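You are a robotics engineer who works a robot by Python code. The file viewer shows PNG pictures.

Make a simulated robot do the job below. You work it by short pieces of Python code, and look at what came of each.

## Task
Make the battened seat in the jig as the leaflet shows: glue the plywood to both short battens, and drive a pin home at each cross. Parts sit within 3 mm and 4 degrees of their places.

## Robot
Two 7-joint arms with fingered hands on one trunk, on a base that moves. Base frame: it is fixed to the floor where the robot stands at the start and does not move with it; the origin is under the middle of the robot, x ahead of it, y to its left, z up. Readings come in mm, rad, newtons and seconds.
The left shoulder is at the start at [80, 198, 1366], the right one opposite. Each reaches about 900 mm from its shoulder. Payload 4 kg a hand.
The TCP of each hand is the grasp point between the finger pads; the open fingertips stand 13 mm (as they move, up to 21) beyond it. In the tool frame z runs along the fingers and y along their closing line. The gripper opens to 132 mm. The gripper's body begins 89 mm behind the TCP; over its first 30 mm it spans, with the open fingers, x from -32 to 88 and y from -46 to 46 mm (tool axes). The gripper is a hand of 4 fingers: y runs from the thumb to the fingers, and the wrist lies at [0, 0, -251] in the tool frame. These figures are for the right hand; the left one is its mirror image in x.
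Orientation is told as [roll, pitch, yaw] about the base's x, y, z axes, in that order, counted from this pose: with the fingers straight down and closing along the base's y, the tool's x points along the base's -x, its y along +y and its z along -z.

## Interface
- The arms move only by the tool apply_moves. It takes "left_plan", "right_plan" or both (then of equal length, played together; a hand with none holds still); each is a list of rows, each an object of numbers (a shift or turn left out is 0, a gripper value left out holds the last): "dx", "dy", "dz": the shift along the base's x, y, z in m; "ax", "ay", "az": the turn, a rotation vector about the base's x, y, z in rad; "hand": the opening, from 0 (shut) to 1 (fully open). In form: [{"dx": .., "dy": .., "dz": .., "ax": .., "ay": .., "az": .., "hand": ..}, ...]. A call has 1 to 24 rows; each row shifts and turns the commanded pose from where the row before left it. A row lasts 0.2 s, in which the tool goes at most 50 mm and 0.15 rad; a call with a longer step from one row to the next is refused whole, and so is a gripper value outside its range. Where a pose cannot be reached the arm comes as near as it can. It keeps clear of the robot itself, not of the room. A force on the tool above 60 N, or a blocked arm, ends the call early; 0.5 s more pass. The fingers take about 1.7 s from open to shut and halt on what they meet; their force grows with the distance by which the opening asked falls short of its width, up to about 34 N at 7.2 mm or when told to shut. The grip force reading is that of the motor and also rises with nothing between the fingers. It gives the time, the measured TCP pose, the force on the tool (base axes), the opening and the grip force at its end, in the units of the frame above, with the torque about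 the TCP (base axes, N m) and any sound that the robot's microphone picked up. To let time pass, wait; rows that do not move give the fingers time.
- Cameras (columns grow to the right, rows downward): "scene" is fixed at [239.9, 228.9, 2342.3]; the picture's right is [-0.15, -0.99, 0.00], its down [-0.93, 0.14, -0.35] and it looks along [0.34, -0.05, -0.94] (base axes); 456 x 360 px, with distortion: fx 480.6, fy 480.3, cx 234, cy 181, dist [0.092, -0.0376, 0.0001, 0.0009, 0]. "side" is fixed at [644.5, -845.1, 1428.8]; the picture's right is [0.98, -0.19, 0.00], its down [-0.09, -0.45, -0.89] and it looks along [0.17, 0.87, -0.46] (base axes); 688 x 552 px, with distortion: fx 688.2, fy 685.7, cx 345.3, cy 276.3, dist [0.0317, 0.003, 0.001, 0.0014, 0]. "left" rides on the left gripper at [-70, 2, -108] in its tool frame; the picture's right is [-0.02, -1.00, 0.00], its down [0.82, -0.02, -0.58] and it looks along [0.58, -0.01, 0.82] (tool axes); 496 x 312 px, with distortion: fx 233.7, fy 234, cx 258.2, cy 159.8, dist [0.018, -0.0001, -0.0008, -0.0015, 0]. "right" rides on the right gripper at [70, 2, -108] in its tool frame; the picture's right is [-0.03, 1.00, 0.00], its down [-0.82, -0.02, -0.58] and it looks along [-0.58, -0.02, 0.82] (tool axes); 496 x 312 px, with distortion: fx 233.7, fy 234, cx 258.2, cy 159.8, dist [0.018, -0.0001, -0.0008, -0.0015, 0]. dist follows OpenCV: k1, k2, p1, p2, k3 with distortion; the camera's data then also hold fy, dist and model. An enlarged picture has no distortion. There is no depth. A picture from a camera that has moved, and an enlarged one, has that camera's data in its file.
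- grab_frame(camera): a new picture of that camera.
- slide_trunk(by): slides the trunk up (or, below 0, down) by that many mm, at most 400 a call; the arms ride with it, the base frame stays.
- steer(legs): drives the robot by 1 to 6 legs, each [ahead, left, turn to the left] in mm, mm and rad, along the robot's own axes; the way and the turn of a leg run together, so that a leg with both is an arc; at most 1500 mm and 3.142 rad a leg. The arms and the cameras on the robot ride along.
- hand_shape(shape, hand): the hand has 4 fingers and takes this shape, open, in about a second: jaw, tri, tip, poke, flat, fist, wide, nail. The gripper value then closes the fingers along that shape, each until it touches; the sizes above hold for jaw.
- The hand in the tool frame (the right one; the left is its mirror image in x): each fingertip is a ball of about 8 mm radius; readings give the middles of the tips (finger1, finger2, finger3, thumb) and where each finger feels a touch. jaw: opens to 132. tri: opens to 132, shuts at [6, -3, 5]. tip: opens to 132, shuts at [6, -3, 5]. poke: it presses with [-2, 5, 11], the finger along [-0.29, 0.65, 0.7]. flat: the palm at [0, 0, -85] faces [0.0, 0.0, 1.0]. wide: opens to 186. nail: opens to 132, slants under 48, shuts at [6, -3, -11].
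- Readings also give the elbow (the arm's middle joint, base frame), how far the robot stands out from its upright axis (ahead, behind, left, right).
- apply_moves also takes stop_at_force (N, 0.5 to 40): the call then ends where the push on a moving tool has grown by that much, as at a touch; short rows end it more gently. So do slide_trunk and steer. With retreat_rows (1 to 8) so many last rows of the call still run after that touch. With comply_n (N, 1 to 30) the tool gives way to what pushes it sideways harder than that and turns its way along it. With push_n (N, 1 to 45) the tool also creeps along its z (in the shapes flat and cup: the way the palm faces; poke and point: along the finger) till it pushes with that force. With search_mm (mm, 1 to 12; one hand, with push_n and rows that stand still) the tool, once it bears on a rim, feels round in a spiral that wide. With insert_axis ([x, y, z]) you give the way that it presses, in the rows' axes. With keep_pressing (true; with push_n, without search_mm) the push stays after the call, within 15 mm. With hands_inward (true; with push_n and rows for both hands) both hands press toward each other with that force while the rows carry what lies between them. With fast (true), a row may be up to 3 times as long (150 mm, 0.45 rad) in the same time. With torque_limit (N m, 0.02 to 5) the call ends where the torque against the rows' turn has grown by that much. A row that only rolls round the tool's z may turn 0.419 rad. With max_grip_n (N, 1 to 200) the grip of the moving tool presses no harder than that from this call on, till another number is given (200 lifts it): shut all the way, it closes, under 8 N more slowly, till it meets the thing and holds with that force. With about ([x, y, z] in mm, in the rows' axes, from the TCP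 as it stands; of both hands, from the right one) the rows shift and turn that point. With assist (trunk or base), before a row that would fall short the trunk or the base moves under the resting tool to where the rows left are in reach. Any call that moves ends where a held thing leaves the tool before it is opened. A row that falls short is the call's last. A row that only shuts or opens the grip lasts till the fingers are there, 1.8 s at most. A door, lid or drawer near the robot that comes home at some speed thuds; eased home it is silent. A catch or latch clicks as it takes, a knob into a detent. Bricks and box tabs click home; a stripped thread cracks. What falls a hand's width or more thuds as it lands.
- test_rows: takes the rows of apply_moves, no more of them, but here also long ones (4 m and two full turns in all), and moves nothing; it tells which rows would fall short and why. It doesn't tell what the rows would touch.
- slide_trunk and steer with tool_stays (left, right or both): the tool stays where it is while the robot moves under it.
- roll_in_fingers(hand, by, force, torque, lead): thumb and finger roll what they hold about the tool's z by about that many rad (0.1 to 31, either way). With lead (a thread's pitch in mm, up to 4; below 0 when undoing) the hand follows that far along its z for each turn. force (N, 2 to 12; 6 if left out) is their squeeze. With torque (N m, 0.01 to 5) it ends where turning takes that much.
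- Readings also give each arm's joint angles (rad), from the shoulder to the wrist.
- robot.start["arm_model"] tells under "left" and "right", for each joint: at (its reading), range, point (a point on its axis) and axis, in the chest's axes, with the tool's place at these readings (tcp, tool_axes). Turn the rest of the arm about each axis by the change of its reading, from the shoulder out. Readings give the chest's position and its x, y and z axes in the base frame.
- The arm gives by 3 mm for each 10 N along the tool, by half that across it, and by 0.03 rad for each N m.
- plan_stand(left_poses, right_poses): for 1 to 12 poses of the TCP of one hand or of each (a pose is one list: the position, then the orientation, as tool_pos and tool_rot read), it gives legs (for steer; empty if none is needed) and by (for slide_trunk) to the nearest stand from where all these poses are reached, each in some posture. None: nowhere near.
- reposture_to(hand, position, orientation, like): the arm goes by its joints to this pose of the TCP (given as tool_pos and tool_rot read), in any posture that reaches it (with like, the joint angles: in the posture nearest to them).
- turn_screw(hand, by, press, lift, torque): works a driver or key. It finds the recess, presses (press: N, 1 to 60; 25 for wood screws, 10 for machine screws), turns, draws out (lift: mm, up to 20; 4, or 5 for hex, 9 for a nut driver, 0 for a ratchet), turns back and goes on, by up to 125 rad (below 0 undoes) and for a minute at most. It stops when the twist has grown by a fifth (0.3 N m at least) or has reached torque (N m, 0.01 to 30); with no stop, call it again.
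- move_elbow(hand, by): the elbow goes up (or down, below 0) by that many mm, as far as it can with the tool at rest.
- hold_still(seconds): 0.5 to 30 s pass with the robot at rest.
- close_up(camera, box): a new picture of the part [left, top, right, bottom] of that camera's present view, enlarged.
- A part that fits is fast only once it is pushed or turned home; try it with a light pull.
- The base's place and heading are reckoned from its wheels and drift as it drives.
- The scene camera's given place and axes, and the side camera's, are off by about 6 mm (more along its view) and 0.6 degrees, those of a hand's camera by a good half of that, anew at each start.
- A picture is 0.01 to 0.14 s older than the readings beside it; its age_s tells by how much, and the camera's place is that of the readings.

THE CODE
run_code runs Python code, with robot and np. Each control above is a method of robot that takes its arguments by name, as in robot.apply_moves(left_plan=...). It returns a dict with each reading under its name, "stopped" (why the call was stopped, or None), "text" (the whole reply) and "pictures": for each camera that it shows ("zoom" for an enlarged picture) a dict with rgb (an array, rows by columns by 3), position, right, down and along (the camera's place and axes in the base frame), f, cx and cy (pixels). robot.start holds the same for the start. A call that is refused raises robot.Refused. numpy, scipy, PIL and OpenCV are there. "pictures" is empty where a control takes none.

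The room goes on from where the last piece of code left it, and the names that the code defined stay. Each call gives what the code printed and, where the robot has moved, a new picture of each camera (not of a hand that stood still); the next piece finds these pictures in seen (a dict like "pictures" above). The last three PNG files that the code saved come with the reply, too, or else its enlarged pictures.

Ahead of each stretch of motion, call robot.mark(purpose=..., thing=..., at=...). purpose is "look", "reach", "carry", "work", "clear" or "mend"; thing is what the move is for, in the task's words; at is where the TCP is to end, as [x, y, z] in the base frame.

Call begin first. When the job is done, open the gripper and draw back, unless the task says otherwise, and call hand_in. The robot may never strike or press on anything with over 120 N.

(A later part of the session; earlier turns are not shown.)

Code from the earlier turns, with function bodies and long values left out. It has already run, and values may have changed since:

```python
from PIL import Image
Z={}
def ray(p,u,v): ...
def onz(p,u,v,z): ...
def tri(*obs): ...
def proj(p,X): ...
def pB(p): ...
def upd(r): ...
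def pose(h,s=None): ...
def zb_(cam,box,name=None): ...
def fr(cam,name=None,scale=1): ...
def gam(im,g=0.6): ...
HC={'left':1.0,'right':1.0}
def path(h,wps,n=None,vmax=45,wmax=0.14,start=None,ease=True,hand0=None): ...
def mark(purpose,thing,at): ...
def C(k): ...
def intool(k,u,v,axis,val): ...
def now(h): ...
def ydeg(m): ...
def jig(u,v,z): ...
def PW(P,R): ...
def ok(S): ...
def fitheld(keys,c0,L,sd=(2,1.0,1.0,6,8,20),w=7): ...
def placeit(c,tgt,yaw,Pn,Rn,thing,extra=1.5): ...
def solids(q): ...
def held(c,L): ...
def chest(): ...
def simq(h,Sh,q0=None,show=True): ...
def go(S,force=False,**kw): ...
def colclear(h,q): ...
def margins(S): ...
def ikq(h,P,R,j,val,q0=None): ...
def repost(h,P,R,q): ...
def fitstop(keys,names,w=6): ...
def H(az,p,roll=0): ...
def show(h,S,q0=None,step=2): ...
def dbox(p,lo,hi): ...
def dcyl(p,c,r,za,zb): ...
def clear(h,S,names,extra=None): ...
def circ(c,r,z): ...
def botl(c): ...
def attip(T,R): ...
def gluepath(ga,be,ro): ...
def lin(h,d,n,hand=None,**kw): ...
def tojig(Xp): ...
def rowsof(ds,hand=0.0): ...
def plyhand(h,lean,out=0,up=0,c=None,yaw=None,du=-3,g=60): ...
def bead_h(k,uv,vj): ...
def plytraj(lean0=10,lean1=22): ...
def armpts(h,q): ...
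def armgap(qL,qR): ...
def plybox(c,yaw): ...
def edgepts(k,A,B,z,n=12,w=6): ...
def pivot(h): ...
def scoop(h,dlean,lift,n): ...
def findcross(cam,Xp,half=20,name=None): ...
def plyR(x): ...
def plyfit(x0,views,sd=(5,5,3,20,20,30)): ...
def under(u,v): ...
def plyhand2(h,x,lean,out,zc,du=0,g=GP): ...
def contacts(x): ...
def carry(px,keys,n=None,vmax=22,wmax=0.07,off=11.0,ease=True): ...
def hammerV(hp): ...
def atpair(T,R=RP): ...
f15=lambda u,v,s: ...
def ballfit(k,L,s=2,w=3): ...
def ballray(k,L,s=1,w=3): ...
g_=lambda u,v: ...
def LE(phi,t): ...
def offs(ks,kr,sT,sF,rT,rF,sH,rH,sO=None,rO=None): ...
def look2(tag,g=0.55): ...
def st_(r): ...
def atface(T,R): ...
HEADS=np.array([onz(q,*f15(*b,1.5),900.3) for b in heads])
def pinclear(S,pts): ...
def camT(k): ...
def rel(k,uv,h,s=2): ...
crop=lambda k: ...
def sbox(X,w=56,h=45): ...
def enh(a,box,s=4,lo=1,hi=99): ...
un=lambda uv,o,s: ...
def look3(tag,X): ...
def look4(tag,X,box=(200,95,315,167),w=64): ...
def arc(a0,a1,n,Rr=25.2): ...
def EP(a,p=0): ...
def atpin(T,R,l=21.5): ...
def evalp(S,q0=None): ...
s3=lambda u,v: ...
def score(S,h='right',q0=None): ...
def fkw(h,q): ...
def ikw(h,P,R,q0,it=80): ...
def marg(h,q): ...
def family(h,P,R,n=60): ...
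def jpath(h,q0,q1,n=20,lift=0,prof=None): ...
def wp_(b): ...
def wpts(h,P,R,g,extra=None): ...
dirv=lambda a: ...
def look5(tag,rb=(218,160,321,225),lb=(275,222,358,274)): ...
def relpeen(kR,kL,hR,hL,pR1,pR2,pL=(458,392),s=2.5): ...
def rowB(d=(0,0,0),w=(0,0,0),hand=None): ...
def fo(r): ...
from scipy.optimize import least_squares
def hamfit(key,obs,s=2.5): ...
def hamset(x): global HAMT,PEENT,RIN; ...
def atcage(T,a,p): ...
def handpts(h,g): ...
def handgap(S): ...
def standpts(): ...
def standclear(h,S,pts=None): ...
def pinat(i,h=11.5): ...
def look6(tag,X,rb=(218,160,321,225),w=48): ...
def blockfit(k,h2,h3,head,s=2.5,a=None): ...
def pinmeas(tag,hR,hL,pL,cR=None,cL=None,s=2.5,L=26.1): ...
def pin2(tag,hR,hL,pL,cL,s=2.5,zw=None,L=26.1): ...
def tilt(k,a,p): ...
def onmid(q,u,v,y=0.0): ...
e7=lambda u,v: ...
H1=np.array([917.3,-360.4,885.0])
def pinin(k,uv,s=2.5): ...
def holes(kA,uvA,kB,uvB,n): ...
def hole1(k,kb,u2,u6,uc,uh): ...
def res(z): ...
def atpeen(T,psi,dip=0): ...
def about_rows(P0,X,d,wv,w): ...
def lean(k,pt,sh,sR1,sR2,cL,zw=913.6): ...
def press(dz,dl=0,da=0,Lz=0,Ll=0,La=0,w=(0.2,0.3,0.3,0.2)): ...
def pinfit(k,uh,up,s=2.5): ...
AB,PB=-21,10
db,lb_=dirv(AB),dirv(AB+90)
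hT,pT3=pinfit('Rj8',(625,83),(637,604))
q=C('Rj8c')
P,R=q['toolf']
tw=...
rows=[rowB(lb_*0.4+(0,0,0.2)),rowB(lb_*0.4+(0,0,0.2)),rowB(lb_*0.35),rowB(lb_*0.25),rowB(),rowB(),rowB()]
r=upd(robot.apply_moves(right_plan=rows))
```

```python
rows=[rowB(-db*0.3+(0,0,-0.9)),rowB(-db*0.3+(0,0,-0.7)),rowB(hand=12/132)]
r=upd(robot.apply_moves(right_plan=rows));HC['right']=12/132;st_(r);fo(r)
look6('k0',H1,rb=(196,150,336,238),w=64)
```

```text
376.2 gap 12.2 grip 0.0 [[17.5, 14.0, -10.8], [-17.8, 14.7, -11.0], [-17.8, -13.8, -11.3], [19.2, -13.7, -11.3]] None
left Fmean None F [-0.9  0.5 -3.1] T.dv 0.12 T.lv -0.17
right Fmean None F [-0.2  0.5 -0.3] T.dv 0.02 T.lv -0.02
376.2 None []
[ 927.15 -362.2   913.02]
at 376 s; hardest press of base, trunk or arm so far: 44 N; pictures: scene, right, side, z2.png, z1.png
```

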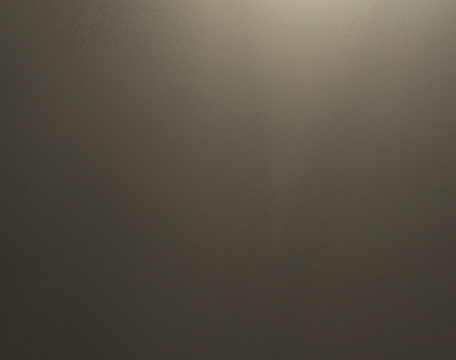

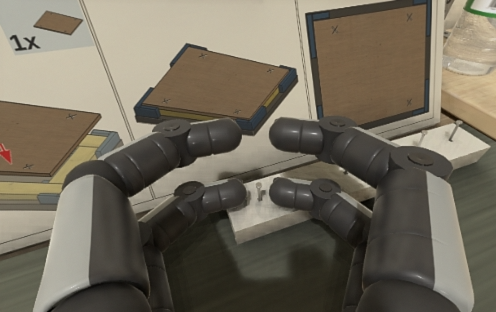

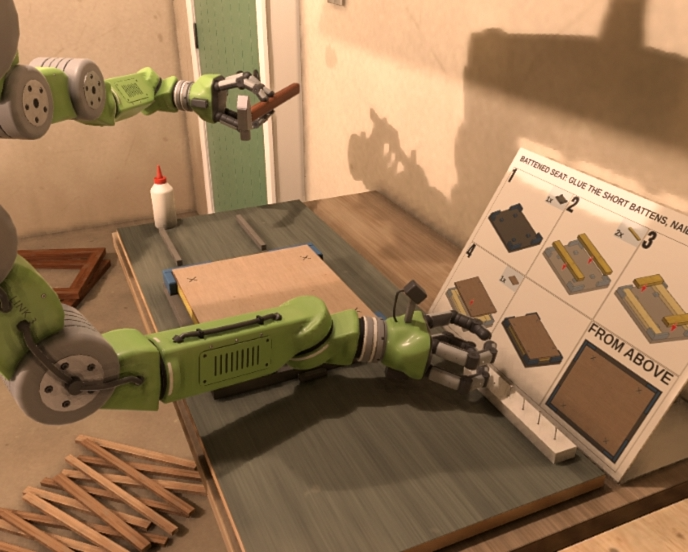

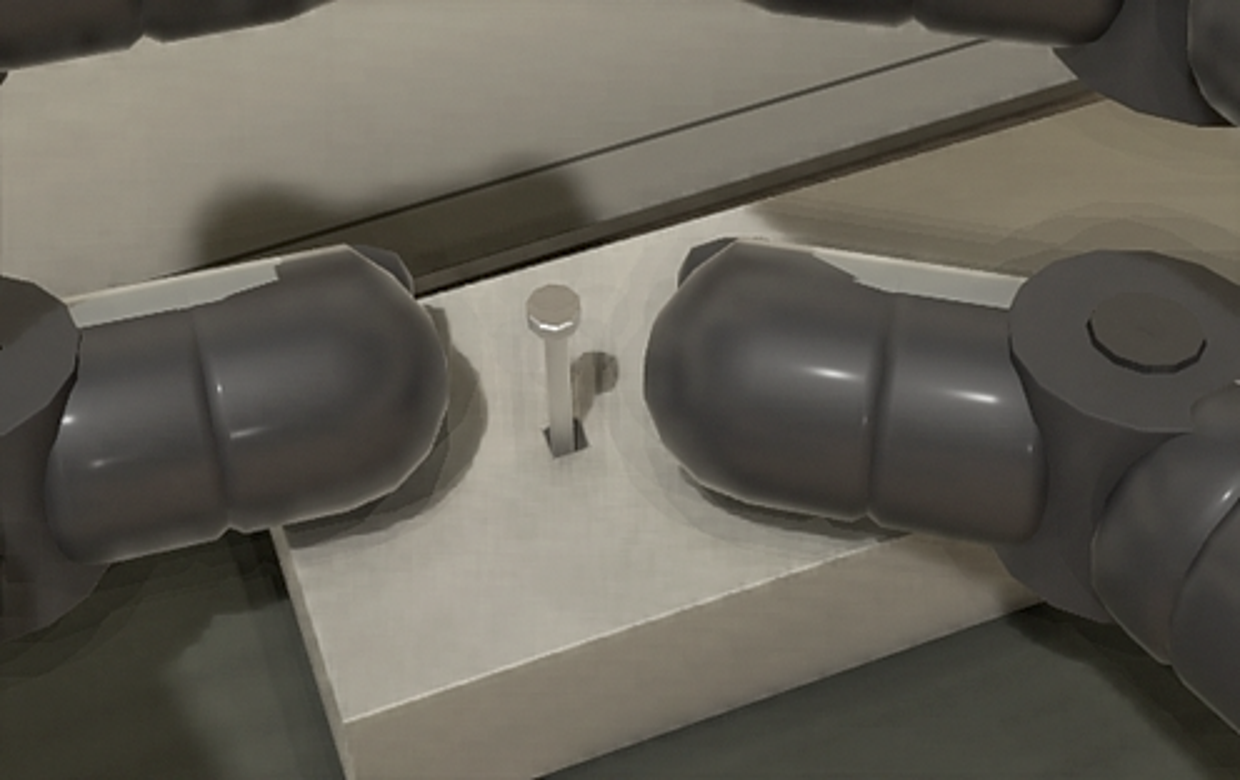

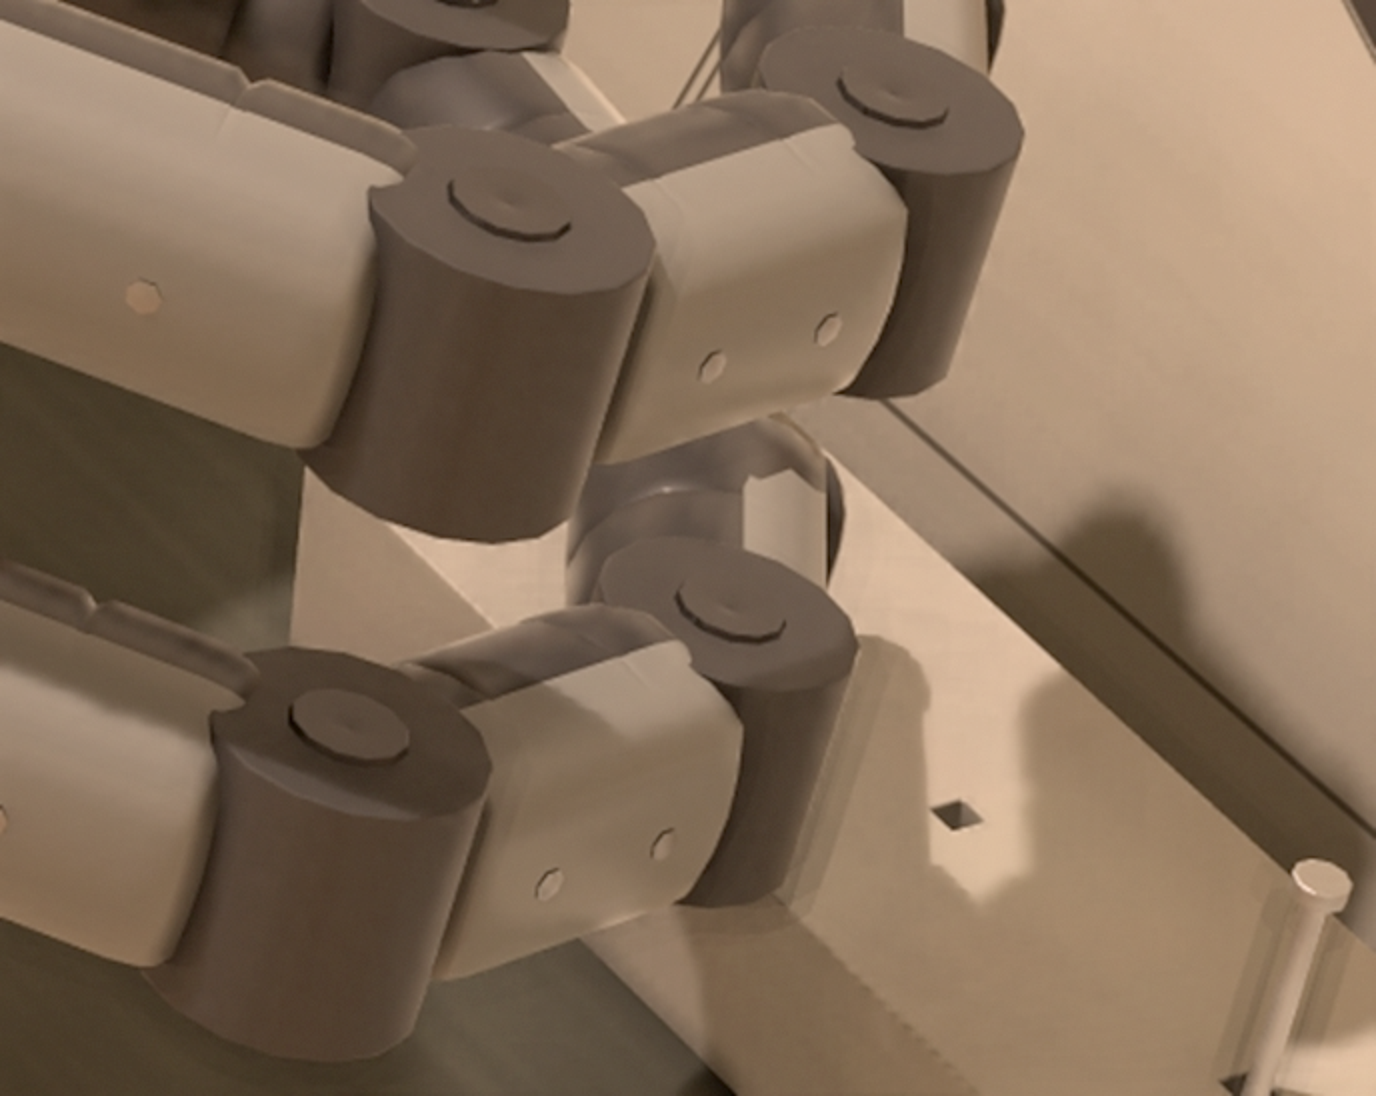

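```python
q=C('Rk0');P,R=q['toolf']
zb=884.8
ho=onz(q,*f15(565,440,2.5),zb);hd=onz(q,*f15(554,303,2.5),zb+16.1);print(ho,hd)
BF=np.array([18.2,0,-11.0])   # middle between the front pair's balls
def athead(X,phi,dz=5.3,t=0):
    "TCP pose with the pin's head top dz below the front balls' centres"
    R=LE(phi,t);return np.array(X,float)+(0,0,dz)-R@BF,R
for phi in(-90,-75,-60,-45):
    Pt,Rt=athead(hd,phi);print(phi,Pt,clear('right',[(Pt,Rt,12/132)],['leaflet','bench','jig']))
print('side cam',C(fr('side'))['position'])
PR0,RR0=pose('right')
PH=-72
Pp,Rp=athead(hd+(0,0,11),PH)
W=[(PR0+(-4,1,16),EP(AB-1,14)),((905,-345,935),LE(-38,-42)),(Pp+(-2,0,9),LE(PH+4,-4)),(Pp,Rp)]
SR=path('right',W);S={'right':SR}
allp=np.vstack([np.c_[np.tile(p[:2],(3,1)),[890,895,900]] for p in [hd]+list(HEADS[2:])])
print(len(SR),margins(S),standclear('right',SR,allp),standclear('right',SR).min(),clear('right',SR,['leaflet','bench','jig']),ok(S))
```

```text
[ 917.88 -359.73  884.8 ] [ 917.14 -358.96  900.9 ]
-90 [ 917.14 -340.76  895.2 ] {'leaflet': array([1]), 'bench': array([29]), 'jig': array([68])}
-75 [ 912.43 -341.38  895.2 ] {'leaflet': array([3]), 'bench': array([29]), 'jig': array([77])}
-60 [ 908.04 -343.2   895.2 ] {'leaflet': array([8]), 'bench': array([29]), 'jig': array([84])}
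-45 [ 904.27 -346.09  895.2 ] {'leaflet': array([16]), 'bench': array([29]), 'jig': array([77])}
side cam [ 425.85 -978.06 1422.93]
right end [-0.02, 0.44, 0.61, 0.64, 2.44, 2.08, -1.0] min [-0.29, -0.27, 0.35, 0.64, 1.49, 0.69, -1.13] max [-0.02, 0.44, 0.83, 1.27, 2.44, 2.09, -0.18] err 0.001
  column clearance 56
15 True [ 2  9 16 23 30 36 40 42 43 39 34 29 22 15 11] 68 {'leaflet': array([28, 39, 46, 52, 56, 56, 53, 50, 47, 42, 36, 28, 20, 13,  9]), 'bench': array([ 8, 30, 39, 44, 47, 51, 53, 55, 55, 55, 54, 52, 49, 44, 40]), 'jig': array([-1, 25, 43, 45, 49, 55, 63, 70, 76, 79, 82, 82, 81, 80, 79])} True
at 376 s; hardest press of base, trunk or arm so far: 44 N; pictures: scene, side
```

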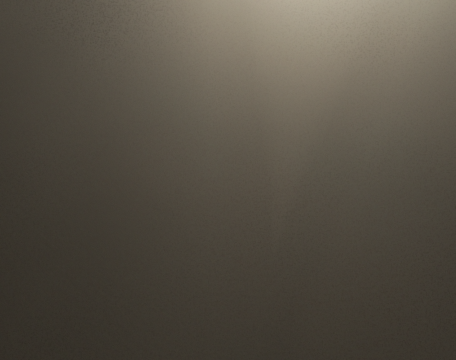

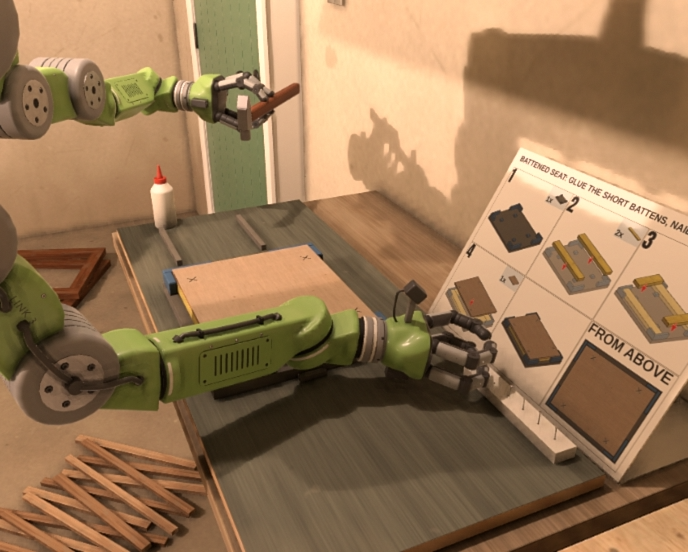

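```python
PH=-58
Pp,Rp=athead(hd+(0,0,9),PH)
W=[(PR0+(-3,1,17),EP(AB-1,13)),((905,-345,935),LE(-34,-42)),(Pp+(-2,0,10),LE(PH+3,-4)),(Pp,Rp)]
SR=path('right',W);S={'right':SR}
print(standclear('right',SR,allp),clear('right',SR,['leaflet']))
mark('reach','pin, by its head',Pp-(0,0,9))
r=go(S);st_(r)
BXF=(208,95,310,159)
def look7(tag,X,rb=BXF,w=48):
    Z['R'+tag]=zb_('right',list(rb));Image.fromarray(gam(Z['R'+tag]['rgb'],0.8)).resize((1240,780),Image.BICUBIC).save('z2.png')
    Z['s'+tag]=zb_('side',sbox(X,w,int(w*0.8)));a=Z['s'+tag]['rgb'];Image.fromarray(gam(a,0.65)).resize((1032,822),Image.BICUBIC).save('z1.png');print(C('R'+tag)['toolf'][0],a.shape)
look7('k1',hd)
```

```text
[ 2 10 16 23 31 37 40 42 41 36 30 22 15  9] {'leaflet': array([28, 39, 46, 53, 57, 57, 54, 51, 46, 41, 36, 27, 19, 13])}
right end [-0.02, 0.41, 0.66, 0.61, 2.45, 2.06, -1.23] min [-0.28, -0.28, 0.35, 0.61, 1.49, 0.69, -1.28] max [-0.02, 0.41, 0.86, 1.27, 2.45, 2.07, -0.18] err 0.001
  column clearance 56
t 379.2 stopped None
right [ 906.49 -344.09  905.  ] rpy [  0.34   0.11 121.89] F [-0.78  0.19  0.  ] T [0.01, -0.02, 0.0] gap 12.3 grip 0.1 q [-0.019, 0.386, 0.675, 0.625, 2.433, 2.082, -1.244]
  > left_touch: [[-17.3, 12.4, 3.3], [18.9, 13.2, 3.3], [18.3, -10.2, 4.1], [-19.3, -12.2, 5.5]]
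  > right joints allow a turn about the tool's z of: [4.363, -1.92]
  > hardest press of base, trunk or arm so far: 44 N
  > stops so far: 3
379.2 gap 12.3 grip 0.1 [[17.5, 14.0, -10.8], [-17.8, 14.7, -11.0], [-17.8, -13.8, -11.3], [19.2, -13.7, -11.3]] None
[ 906.6  -343.28  905.89] (548, 688, 3)
at 379 s; hardest press of base, trunk or arm so far: 44 N; pictures: scene, right, side, z2.png, z1.png
```

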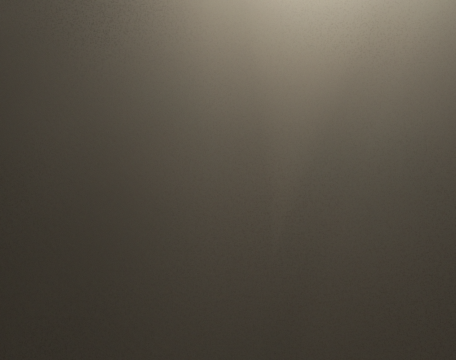

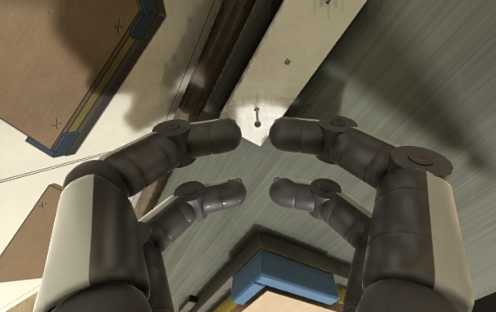

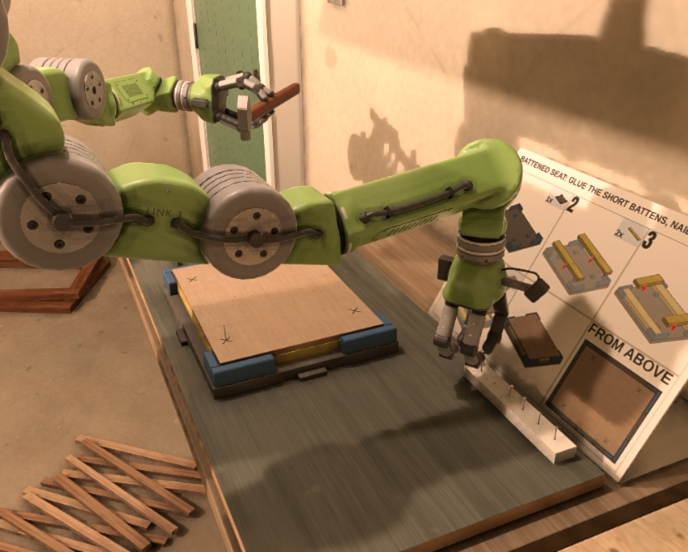

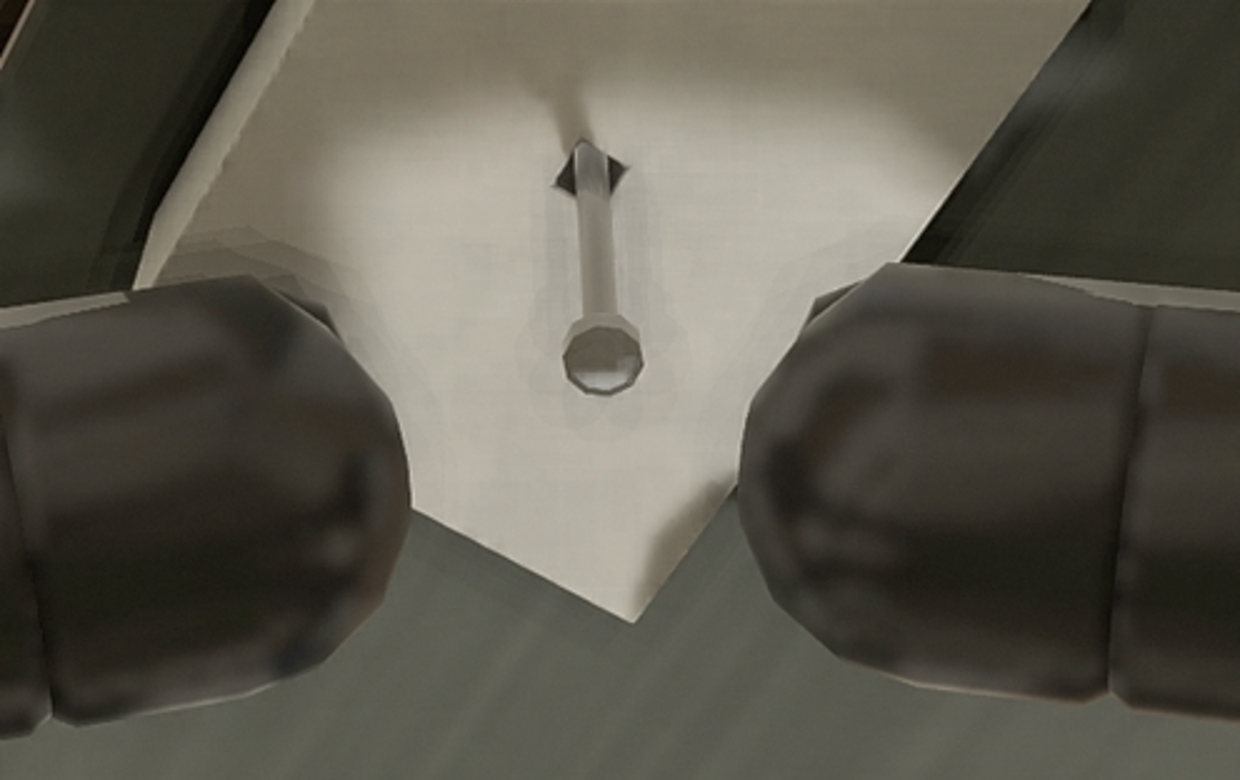

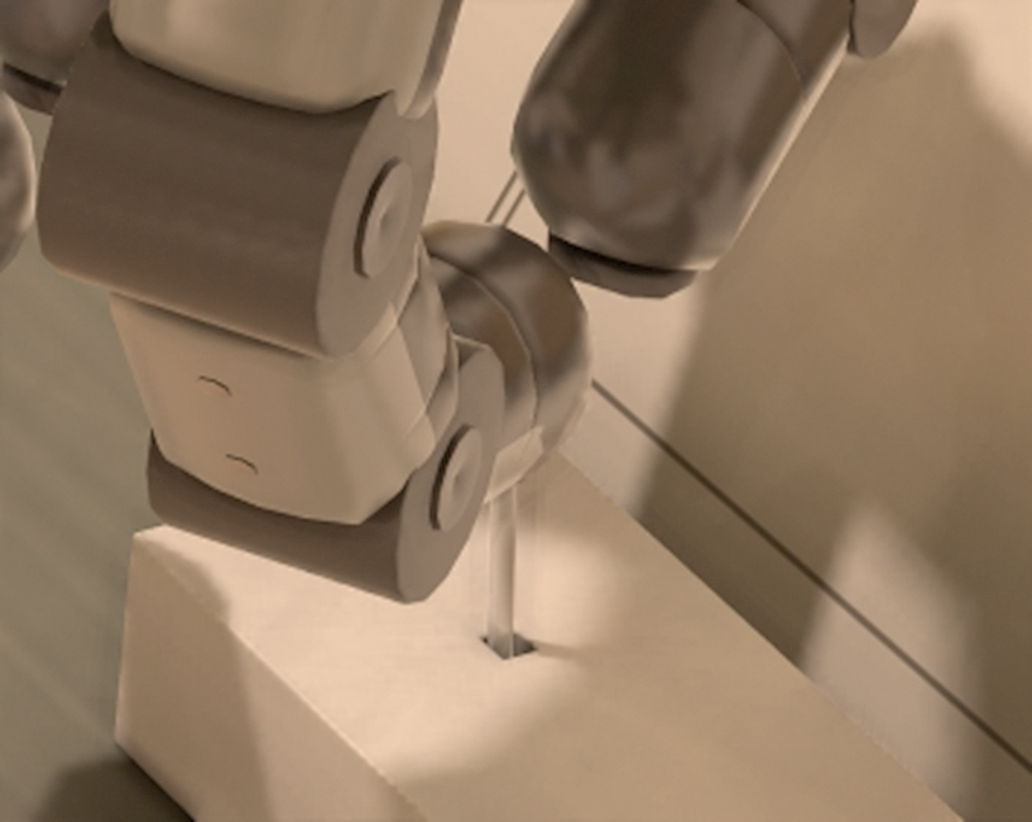

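```python
qr,qs=C('Rk1'),C('sk1');P,R=qr['toolf']
ho,e=tri((qr,*f15(592,176,2.5)),(qs,*f15(508,645,1.5)));print(ho,e)
Z['Rk1b']=zb_('right',[270,0,350,72]);Image.fromarray(gam(Z['Rk1b']['rgb'],1.0)).resize((1240,780),Image.BICUBIC).save('z3.png')
for zb in (ho[2],884.8,885.6):
    hd=onz(qr,*f15(603,360,2.5),zb+16.1);print(round(zb,2),hd,'tool',np.round(R.T@(hd-P),2))
for nm,uv in(('Ltip',(411,500)),('Rtip',(738,470))): print(nm,np.round(intool('Rk1',*f15(*uv,2.5),2,-11),2))
hl,hr_=[onz(qr,*f15(*uv,2.5),901) for uv in((563,360),(644,360))];print('head dia',np.linalg.norm(hl-hr_))
for nm,uvs in(('nail corner a',(548,258)),('nail corner b',(664,296))):
    o,d=ray(qs,*f15(*uvs,1.5));o=R.T@(o-P);d=R.T@d
    for y in(-8,-9,-11): print(nm,np.round(o+d*(y-o[1])/d[1],1))
```

```text
[ 916.1  -359.24  885.33] [0.7, 0.7]
885.33 [ 914.48 -357.4   901.43] tool [16.15  0.75  4.49]
884.8 [ 914.35 -357.18  900.9 ] tool [15.88  0.75  5.02]
885.6 [ 914.55 -357.52  901.7 ] tool [16.28  0.76  4.22]
Ltip [ 18.16  -6.55 -11.  ]
Rtip [ 19.12   5.92 -11.  ]
head dia 3.4939095592135763
nail corner a [16.2 -8.  -2.3]
nail corner a [15.9 -9.  -1.6]
nail corner a [ 15.1 -11.   -0.3]
nail corner b [23.9 -8.  -2.2]
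nail corner b [23.6 -9.  -1.5]
nail corner b [ 22.9 -11.   -0.2]
at 379 s; hardest press of base, trunk or arm so far: 44 N; pictures: z3.png
```

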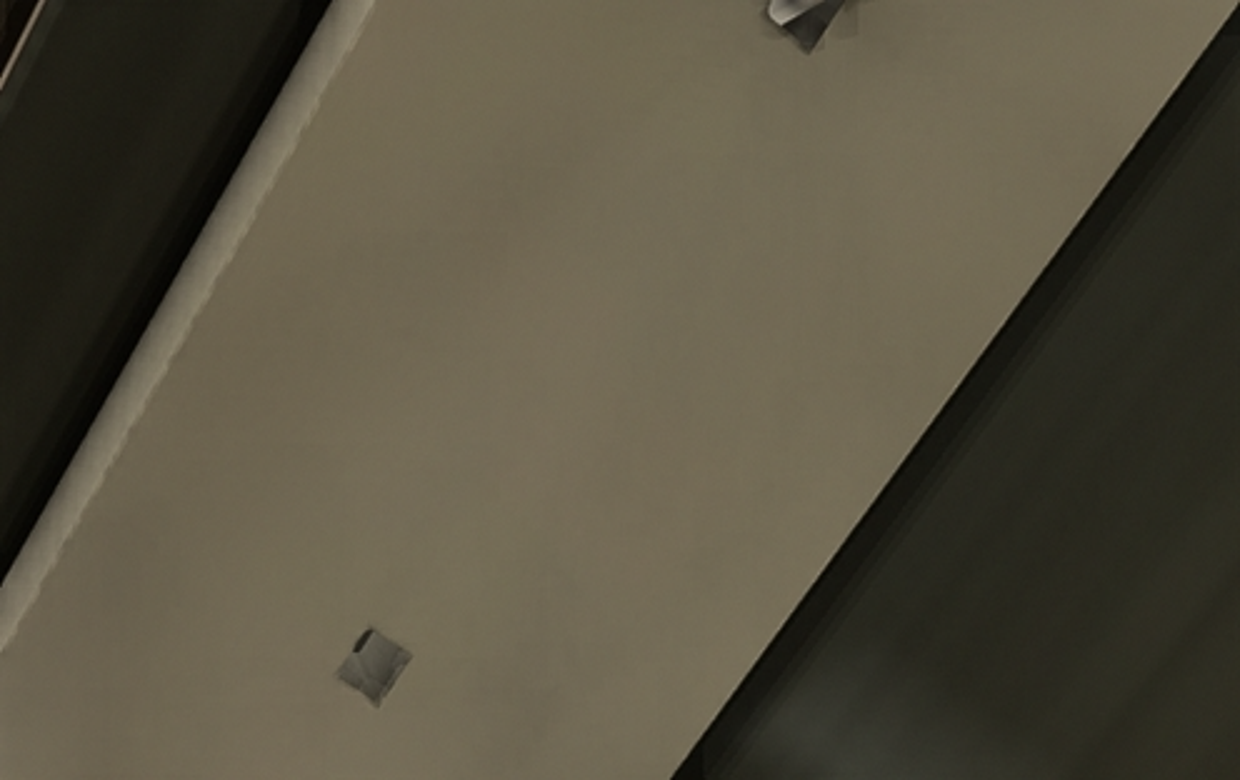

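```python
A,B=holes('Rk1',(592,176),'Rk1b',(375,667),1);print(A,B)
zb=(A[2]+ho[2])/2;hd=onz(qr,*f15(603,360,2.5),zb+16.1);ht=R.T@(hd-P);print(zb,ht)
d=R@(ht-np.array([18.4,-0.2,-5.6]));print(d)
w=[0.2,0.35,0.28,0.12,0.05];wz=[0.1,0.3,0.35,0.18,0.07]
r=upd(robot.apply_moves(right_plan=[rowB(np.r_[d[:2]*a,d[2]*b]) for a,b in zip(w,wz)]));st_(r)
look7('k2',hd)
Z['Rk2b']=zb_('right',[270,0,350,72]);Image.fromarray(gam(Z['Rk2b']['rgb'],1.0)).resize((1240,780),Image.BICUBIC).save('z3.png')
```

```text
[ 915.8  -358.83  885.99] [ 915.08 -388.82  885.99]
885.6626702026169 [16.31  0.76  4.16]
[-1.95  1.23 -9.76]
381.0 gap 12.3 grip 0.0 [[17.5, 14.0, -10.8], [-17.8, 14.7, -11.0], [-17.8, -13.8, -11.3], [19.2, -13.7, -11.3]] None
[ 904.44 -340.99  894.48] (548, 688, 3)
at 381 s; hardest press of base, trunk or arm so far: 44 N; pictures: scene, right, side, z2.png, z1.png, z3.png
```

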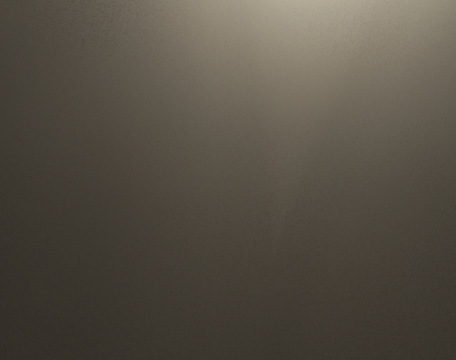

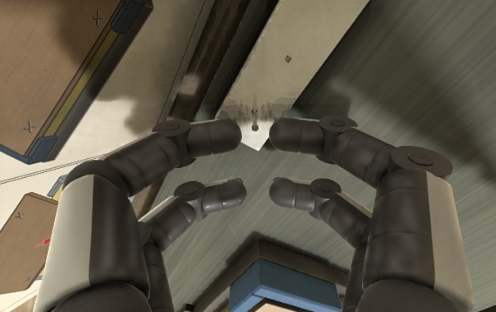

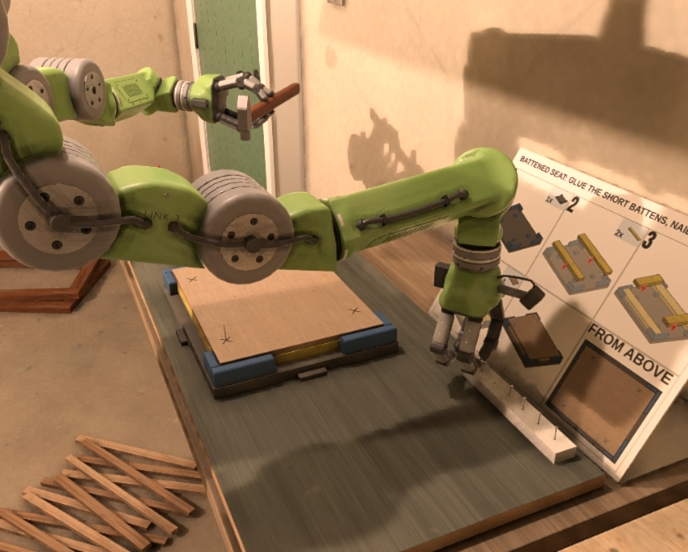

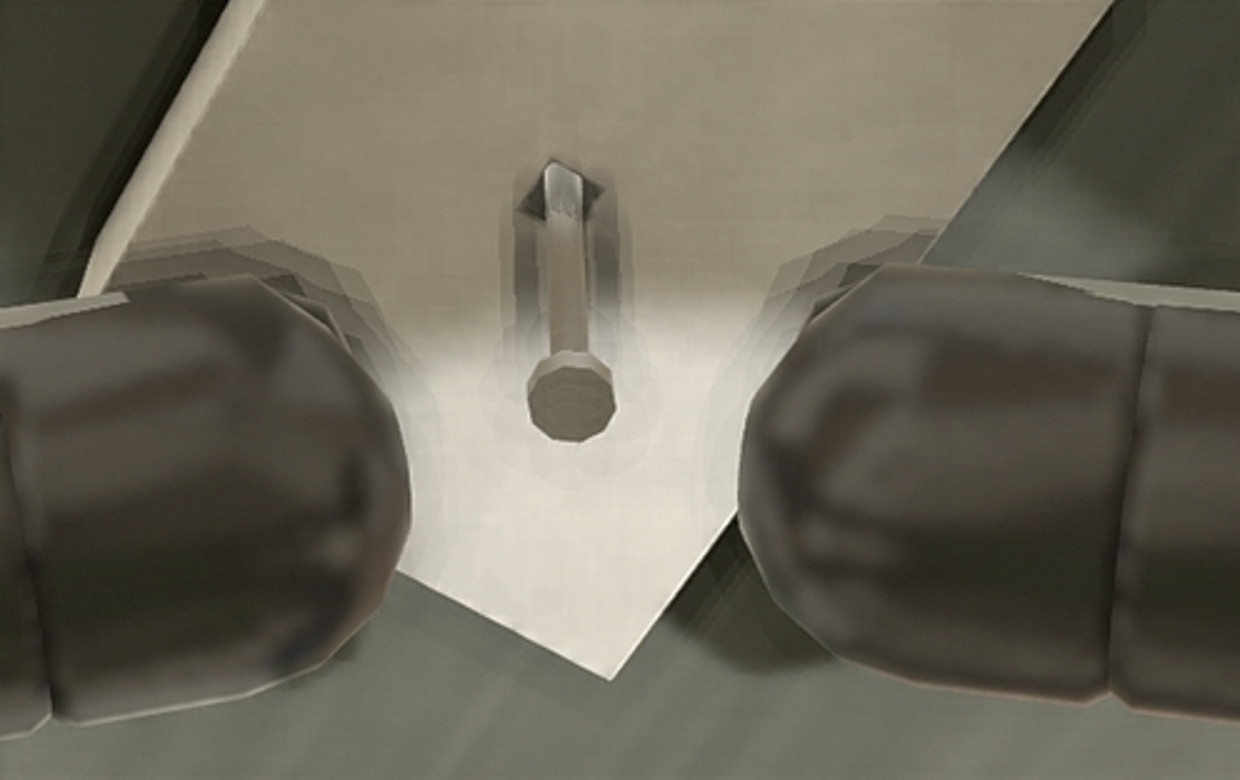

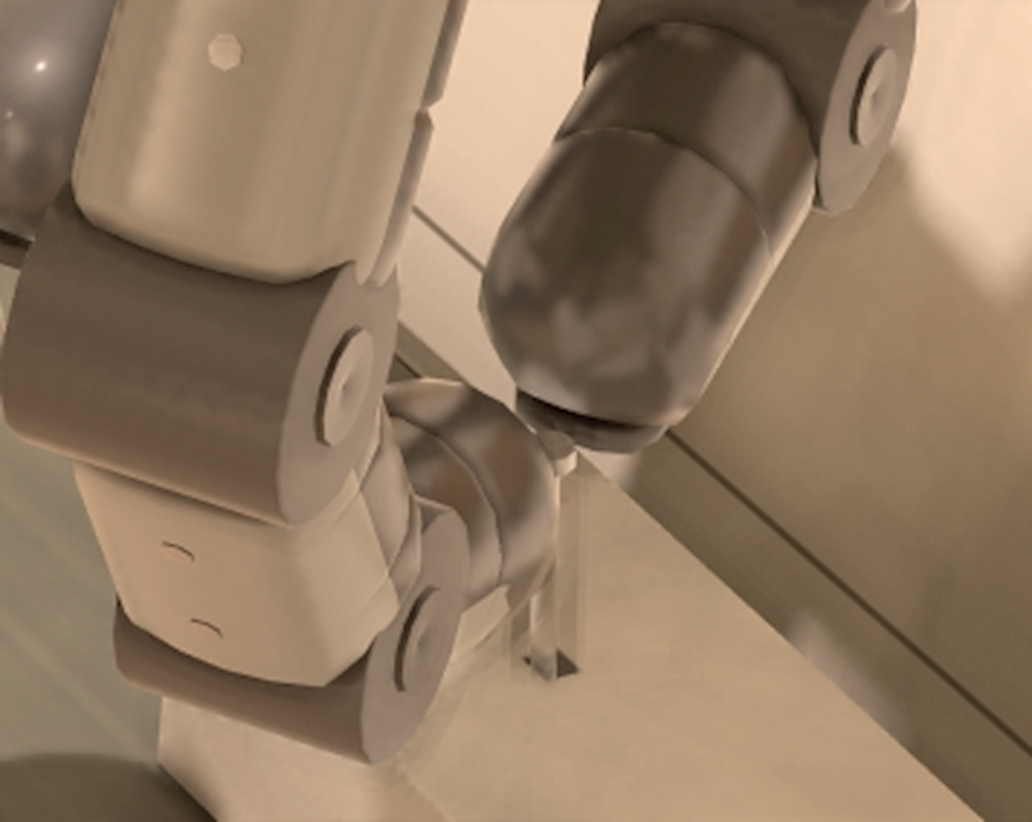

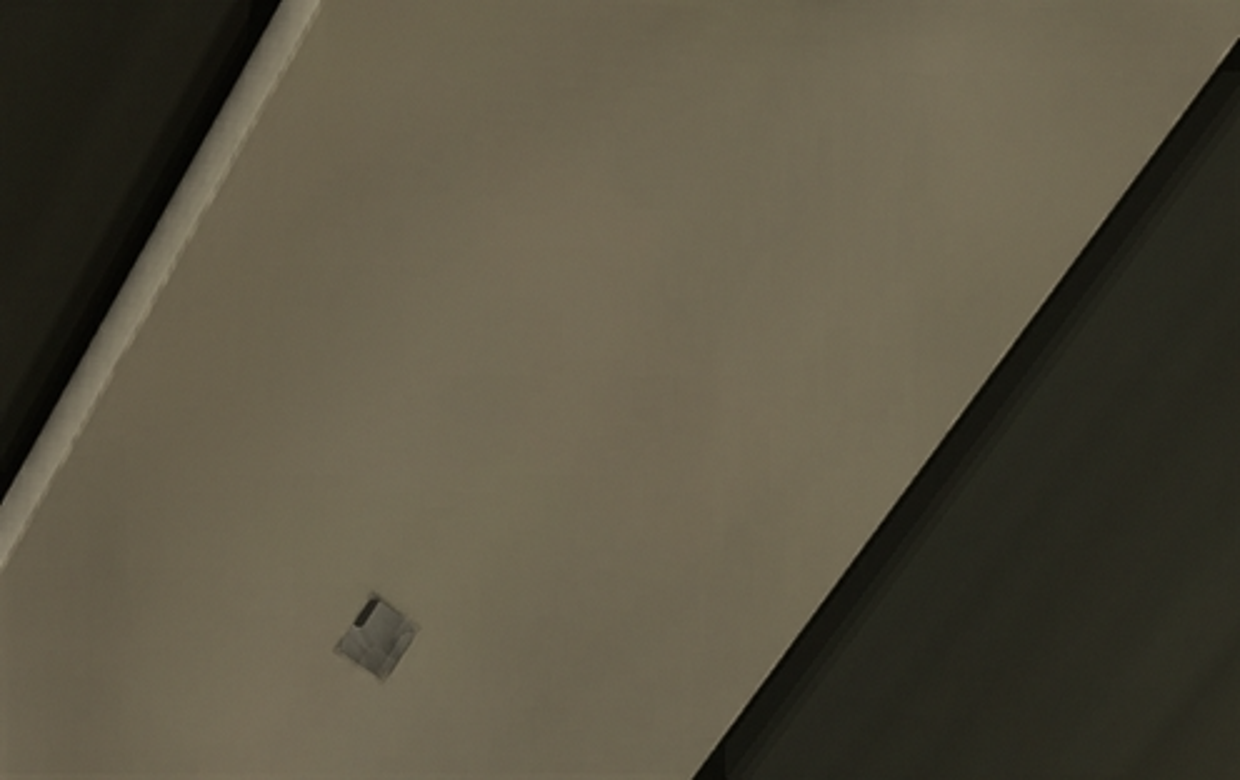

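```python
qr,qs=C('Rk2'),C('sk2');P,R=qr['toolf']
A,B=holes('Rk2',(562,199),'Rk2b',(377,636),1);ho,e=tri((qr,*f15(562,199,2.5)),(qs,*f15(549,664,1.5)));print(A,ho,e)
for zb in (A[2],ho[2]):
    hd=onz(qr,*f15(572,403,2.5),zb+16.1);print('head in tool',np.round(R.T@(hd-P),2),'hole',np.round(R.T@(onz(qr,*f15(562,199,2.5),zb)-P),2))
def sideT(uv,y):
    o,d=ray(qs,*f15(*uv,1.5));o=R.T@(o-P);d=R.T@d;return np.round(o+d*(y-o[1])/d[1],1)
print('head top',sideT((553,441),-0.3),'nail top edge',sideT((516,402),-8.6),sideT((605,428),-8.6),'nail bottom edge',sideT((516,420),-8.6),sideT((605,450),-8.6))
Z['sk2z']=zb_('side',sbox(hd,20,16));a=Z['sk2z']['rgb'];Image.fromarray(gam(a,0.6)).resize((1032,822),Image.BICUBIC).save('z1.png')
```

```text
[ 916.59 -358.96  885.62] [ 916.63 -358.97  884.87] [0.3, 0.3]
head in tool [20.14 -0.37 -7.18] hole [21.65 -0.86  8.93]
head in tool [19.76 -0.38 -6.43] hole [21.33 -0.88  9.68]
head top [21.  -0.3 -6.9] nail top edge [15.3 -8.6 -3.1] [21.3 -8.6 -3.3] nail bottom edge [15.4 -8.6 -1.7] [21.4 -8.6 -1.7]
at 381 s; hardest press of base, trunk or arm so far: 44 N; pictures: z1.png
```

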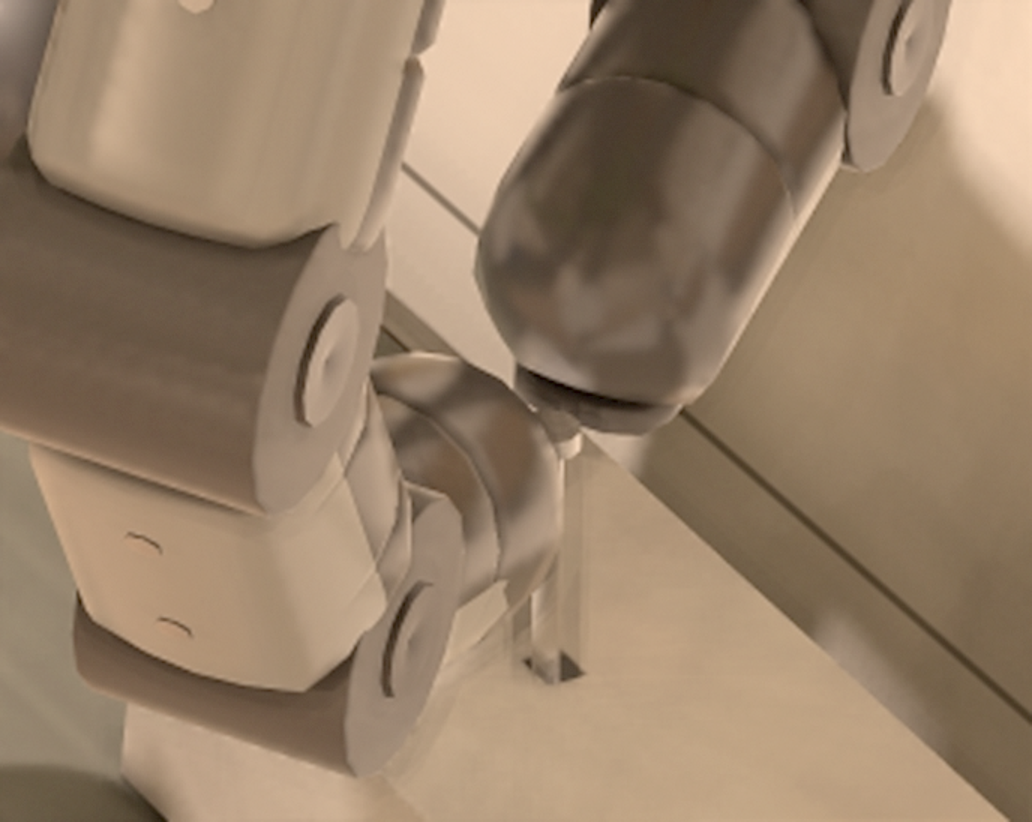

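```python
d=R@np.array([1.8,-0.2,-1.8])
r=upd(robot.apply_moves(right_plan=[rowB(d*0.5),rowB(d*0.35),rowB(d*0.15)]));st_(r)
look7('k3',hd)
Z['Rk3b']=zb_('right',[270,0,350,72]);Image.fromarray(gam(Z['Rk3b']['rgb'],1.0)).resize((1240,780),Image.BICUBIC).save('z3.png')
```

```text
381.9 gap 12.3 grip 0.1 [[17.5, 14.0, -10.8], [-17.8, 14.7, -11.0], [-17.8, -13.8, -11.3], [19.2, -13.7, -11.3]] None
[ 906.34 -342.72  896.01] (548, 688, 3)
at 382 s; hardest press of base, trunk or arm so far: 44 N; pictures: scene, side, z2.png, z1.png, z3.png
```

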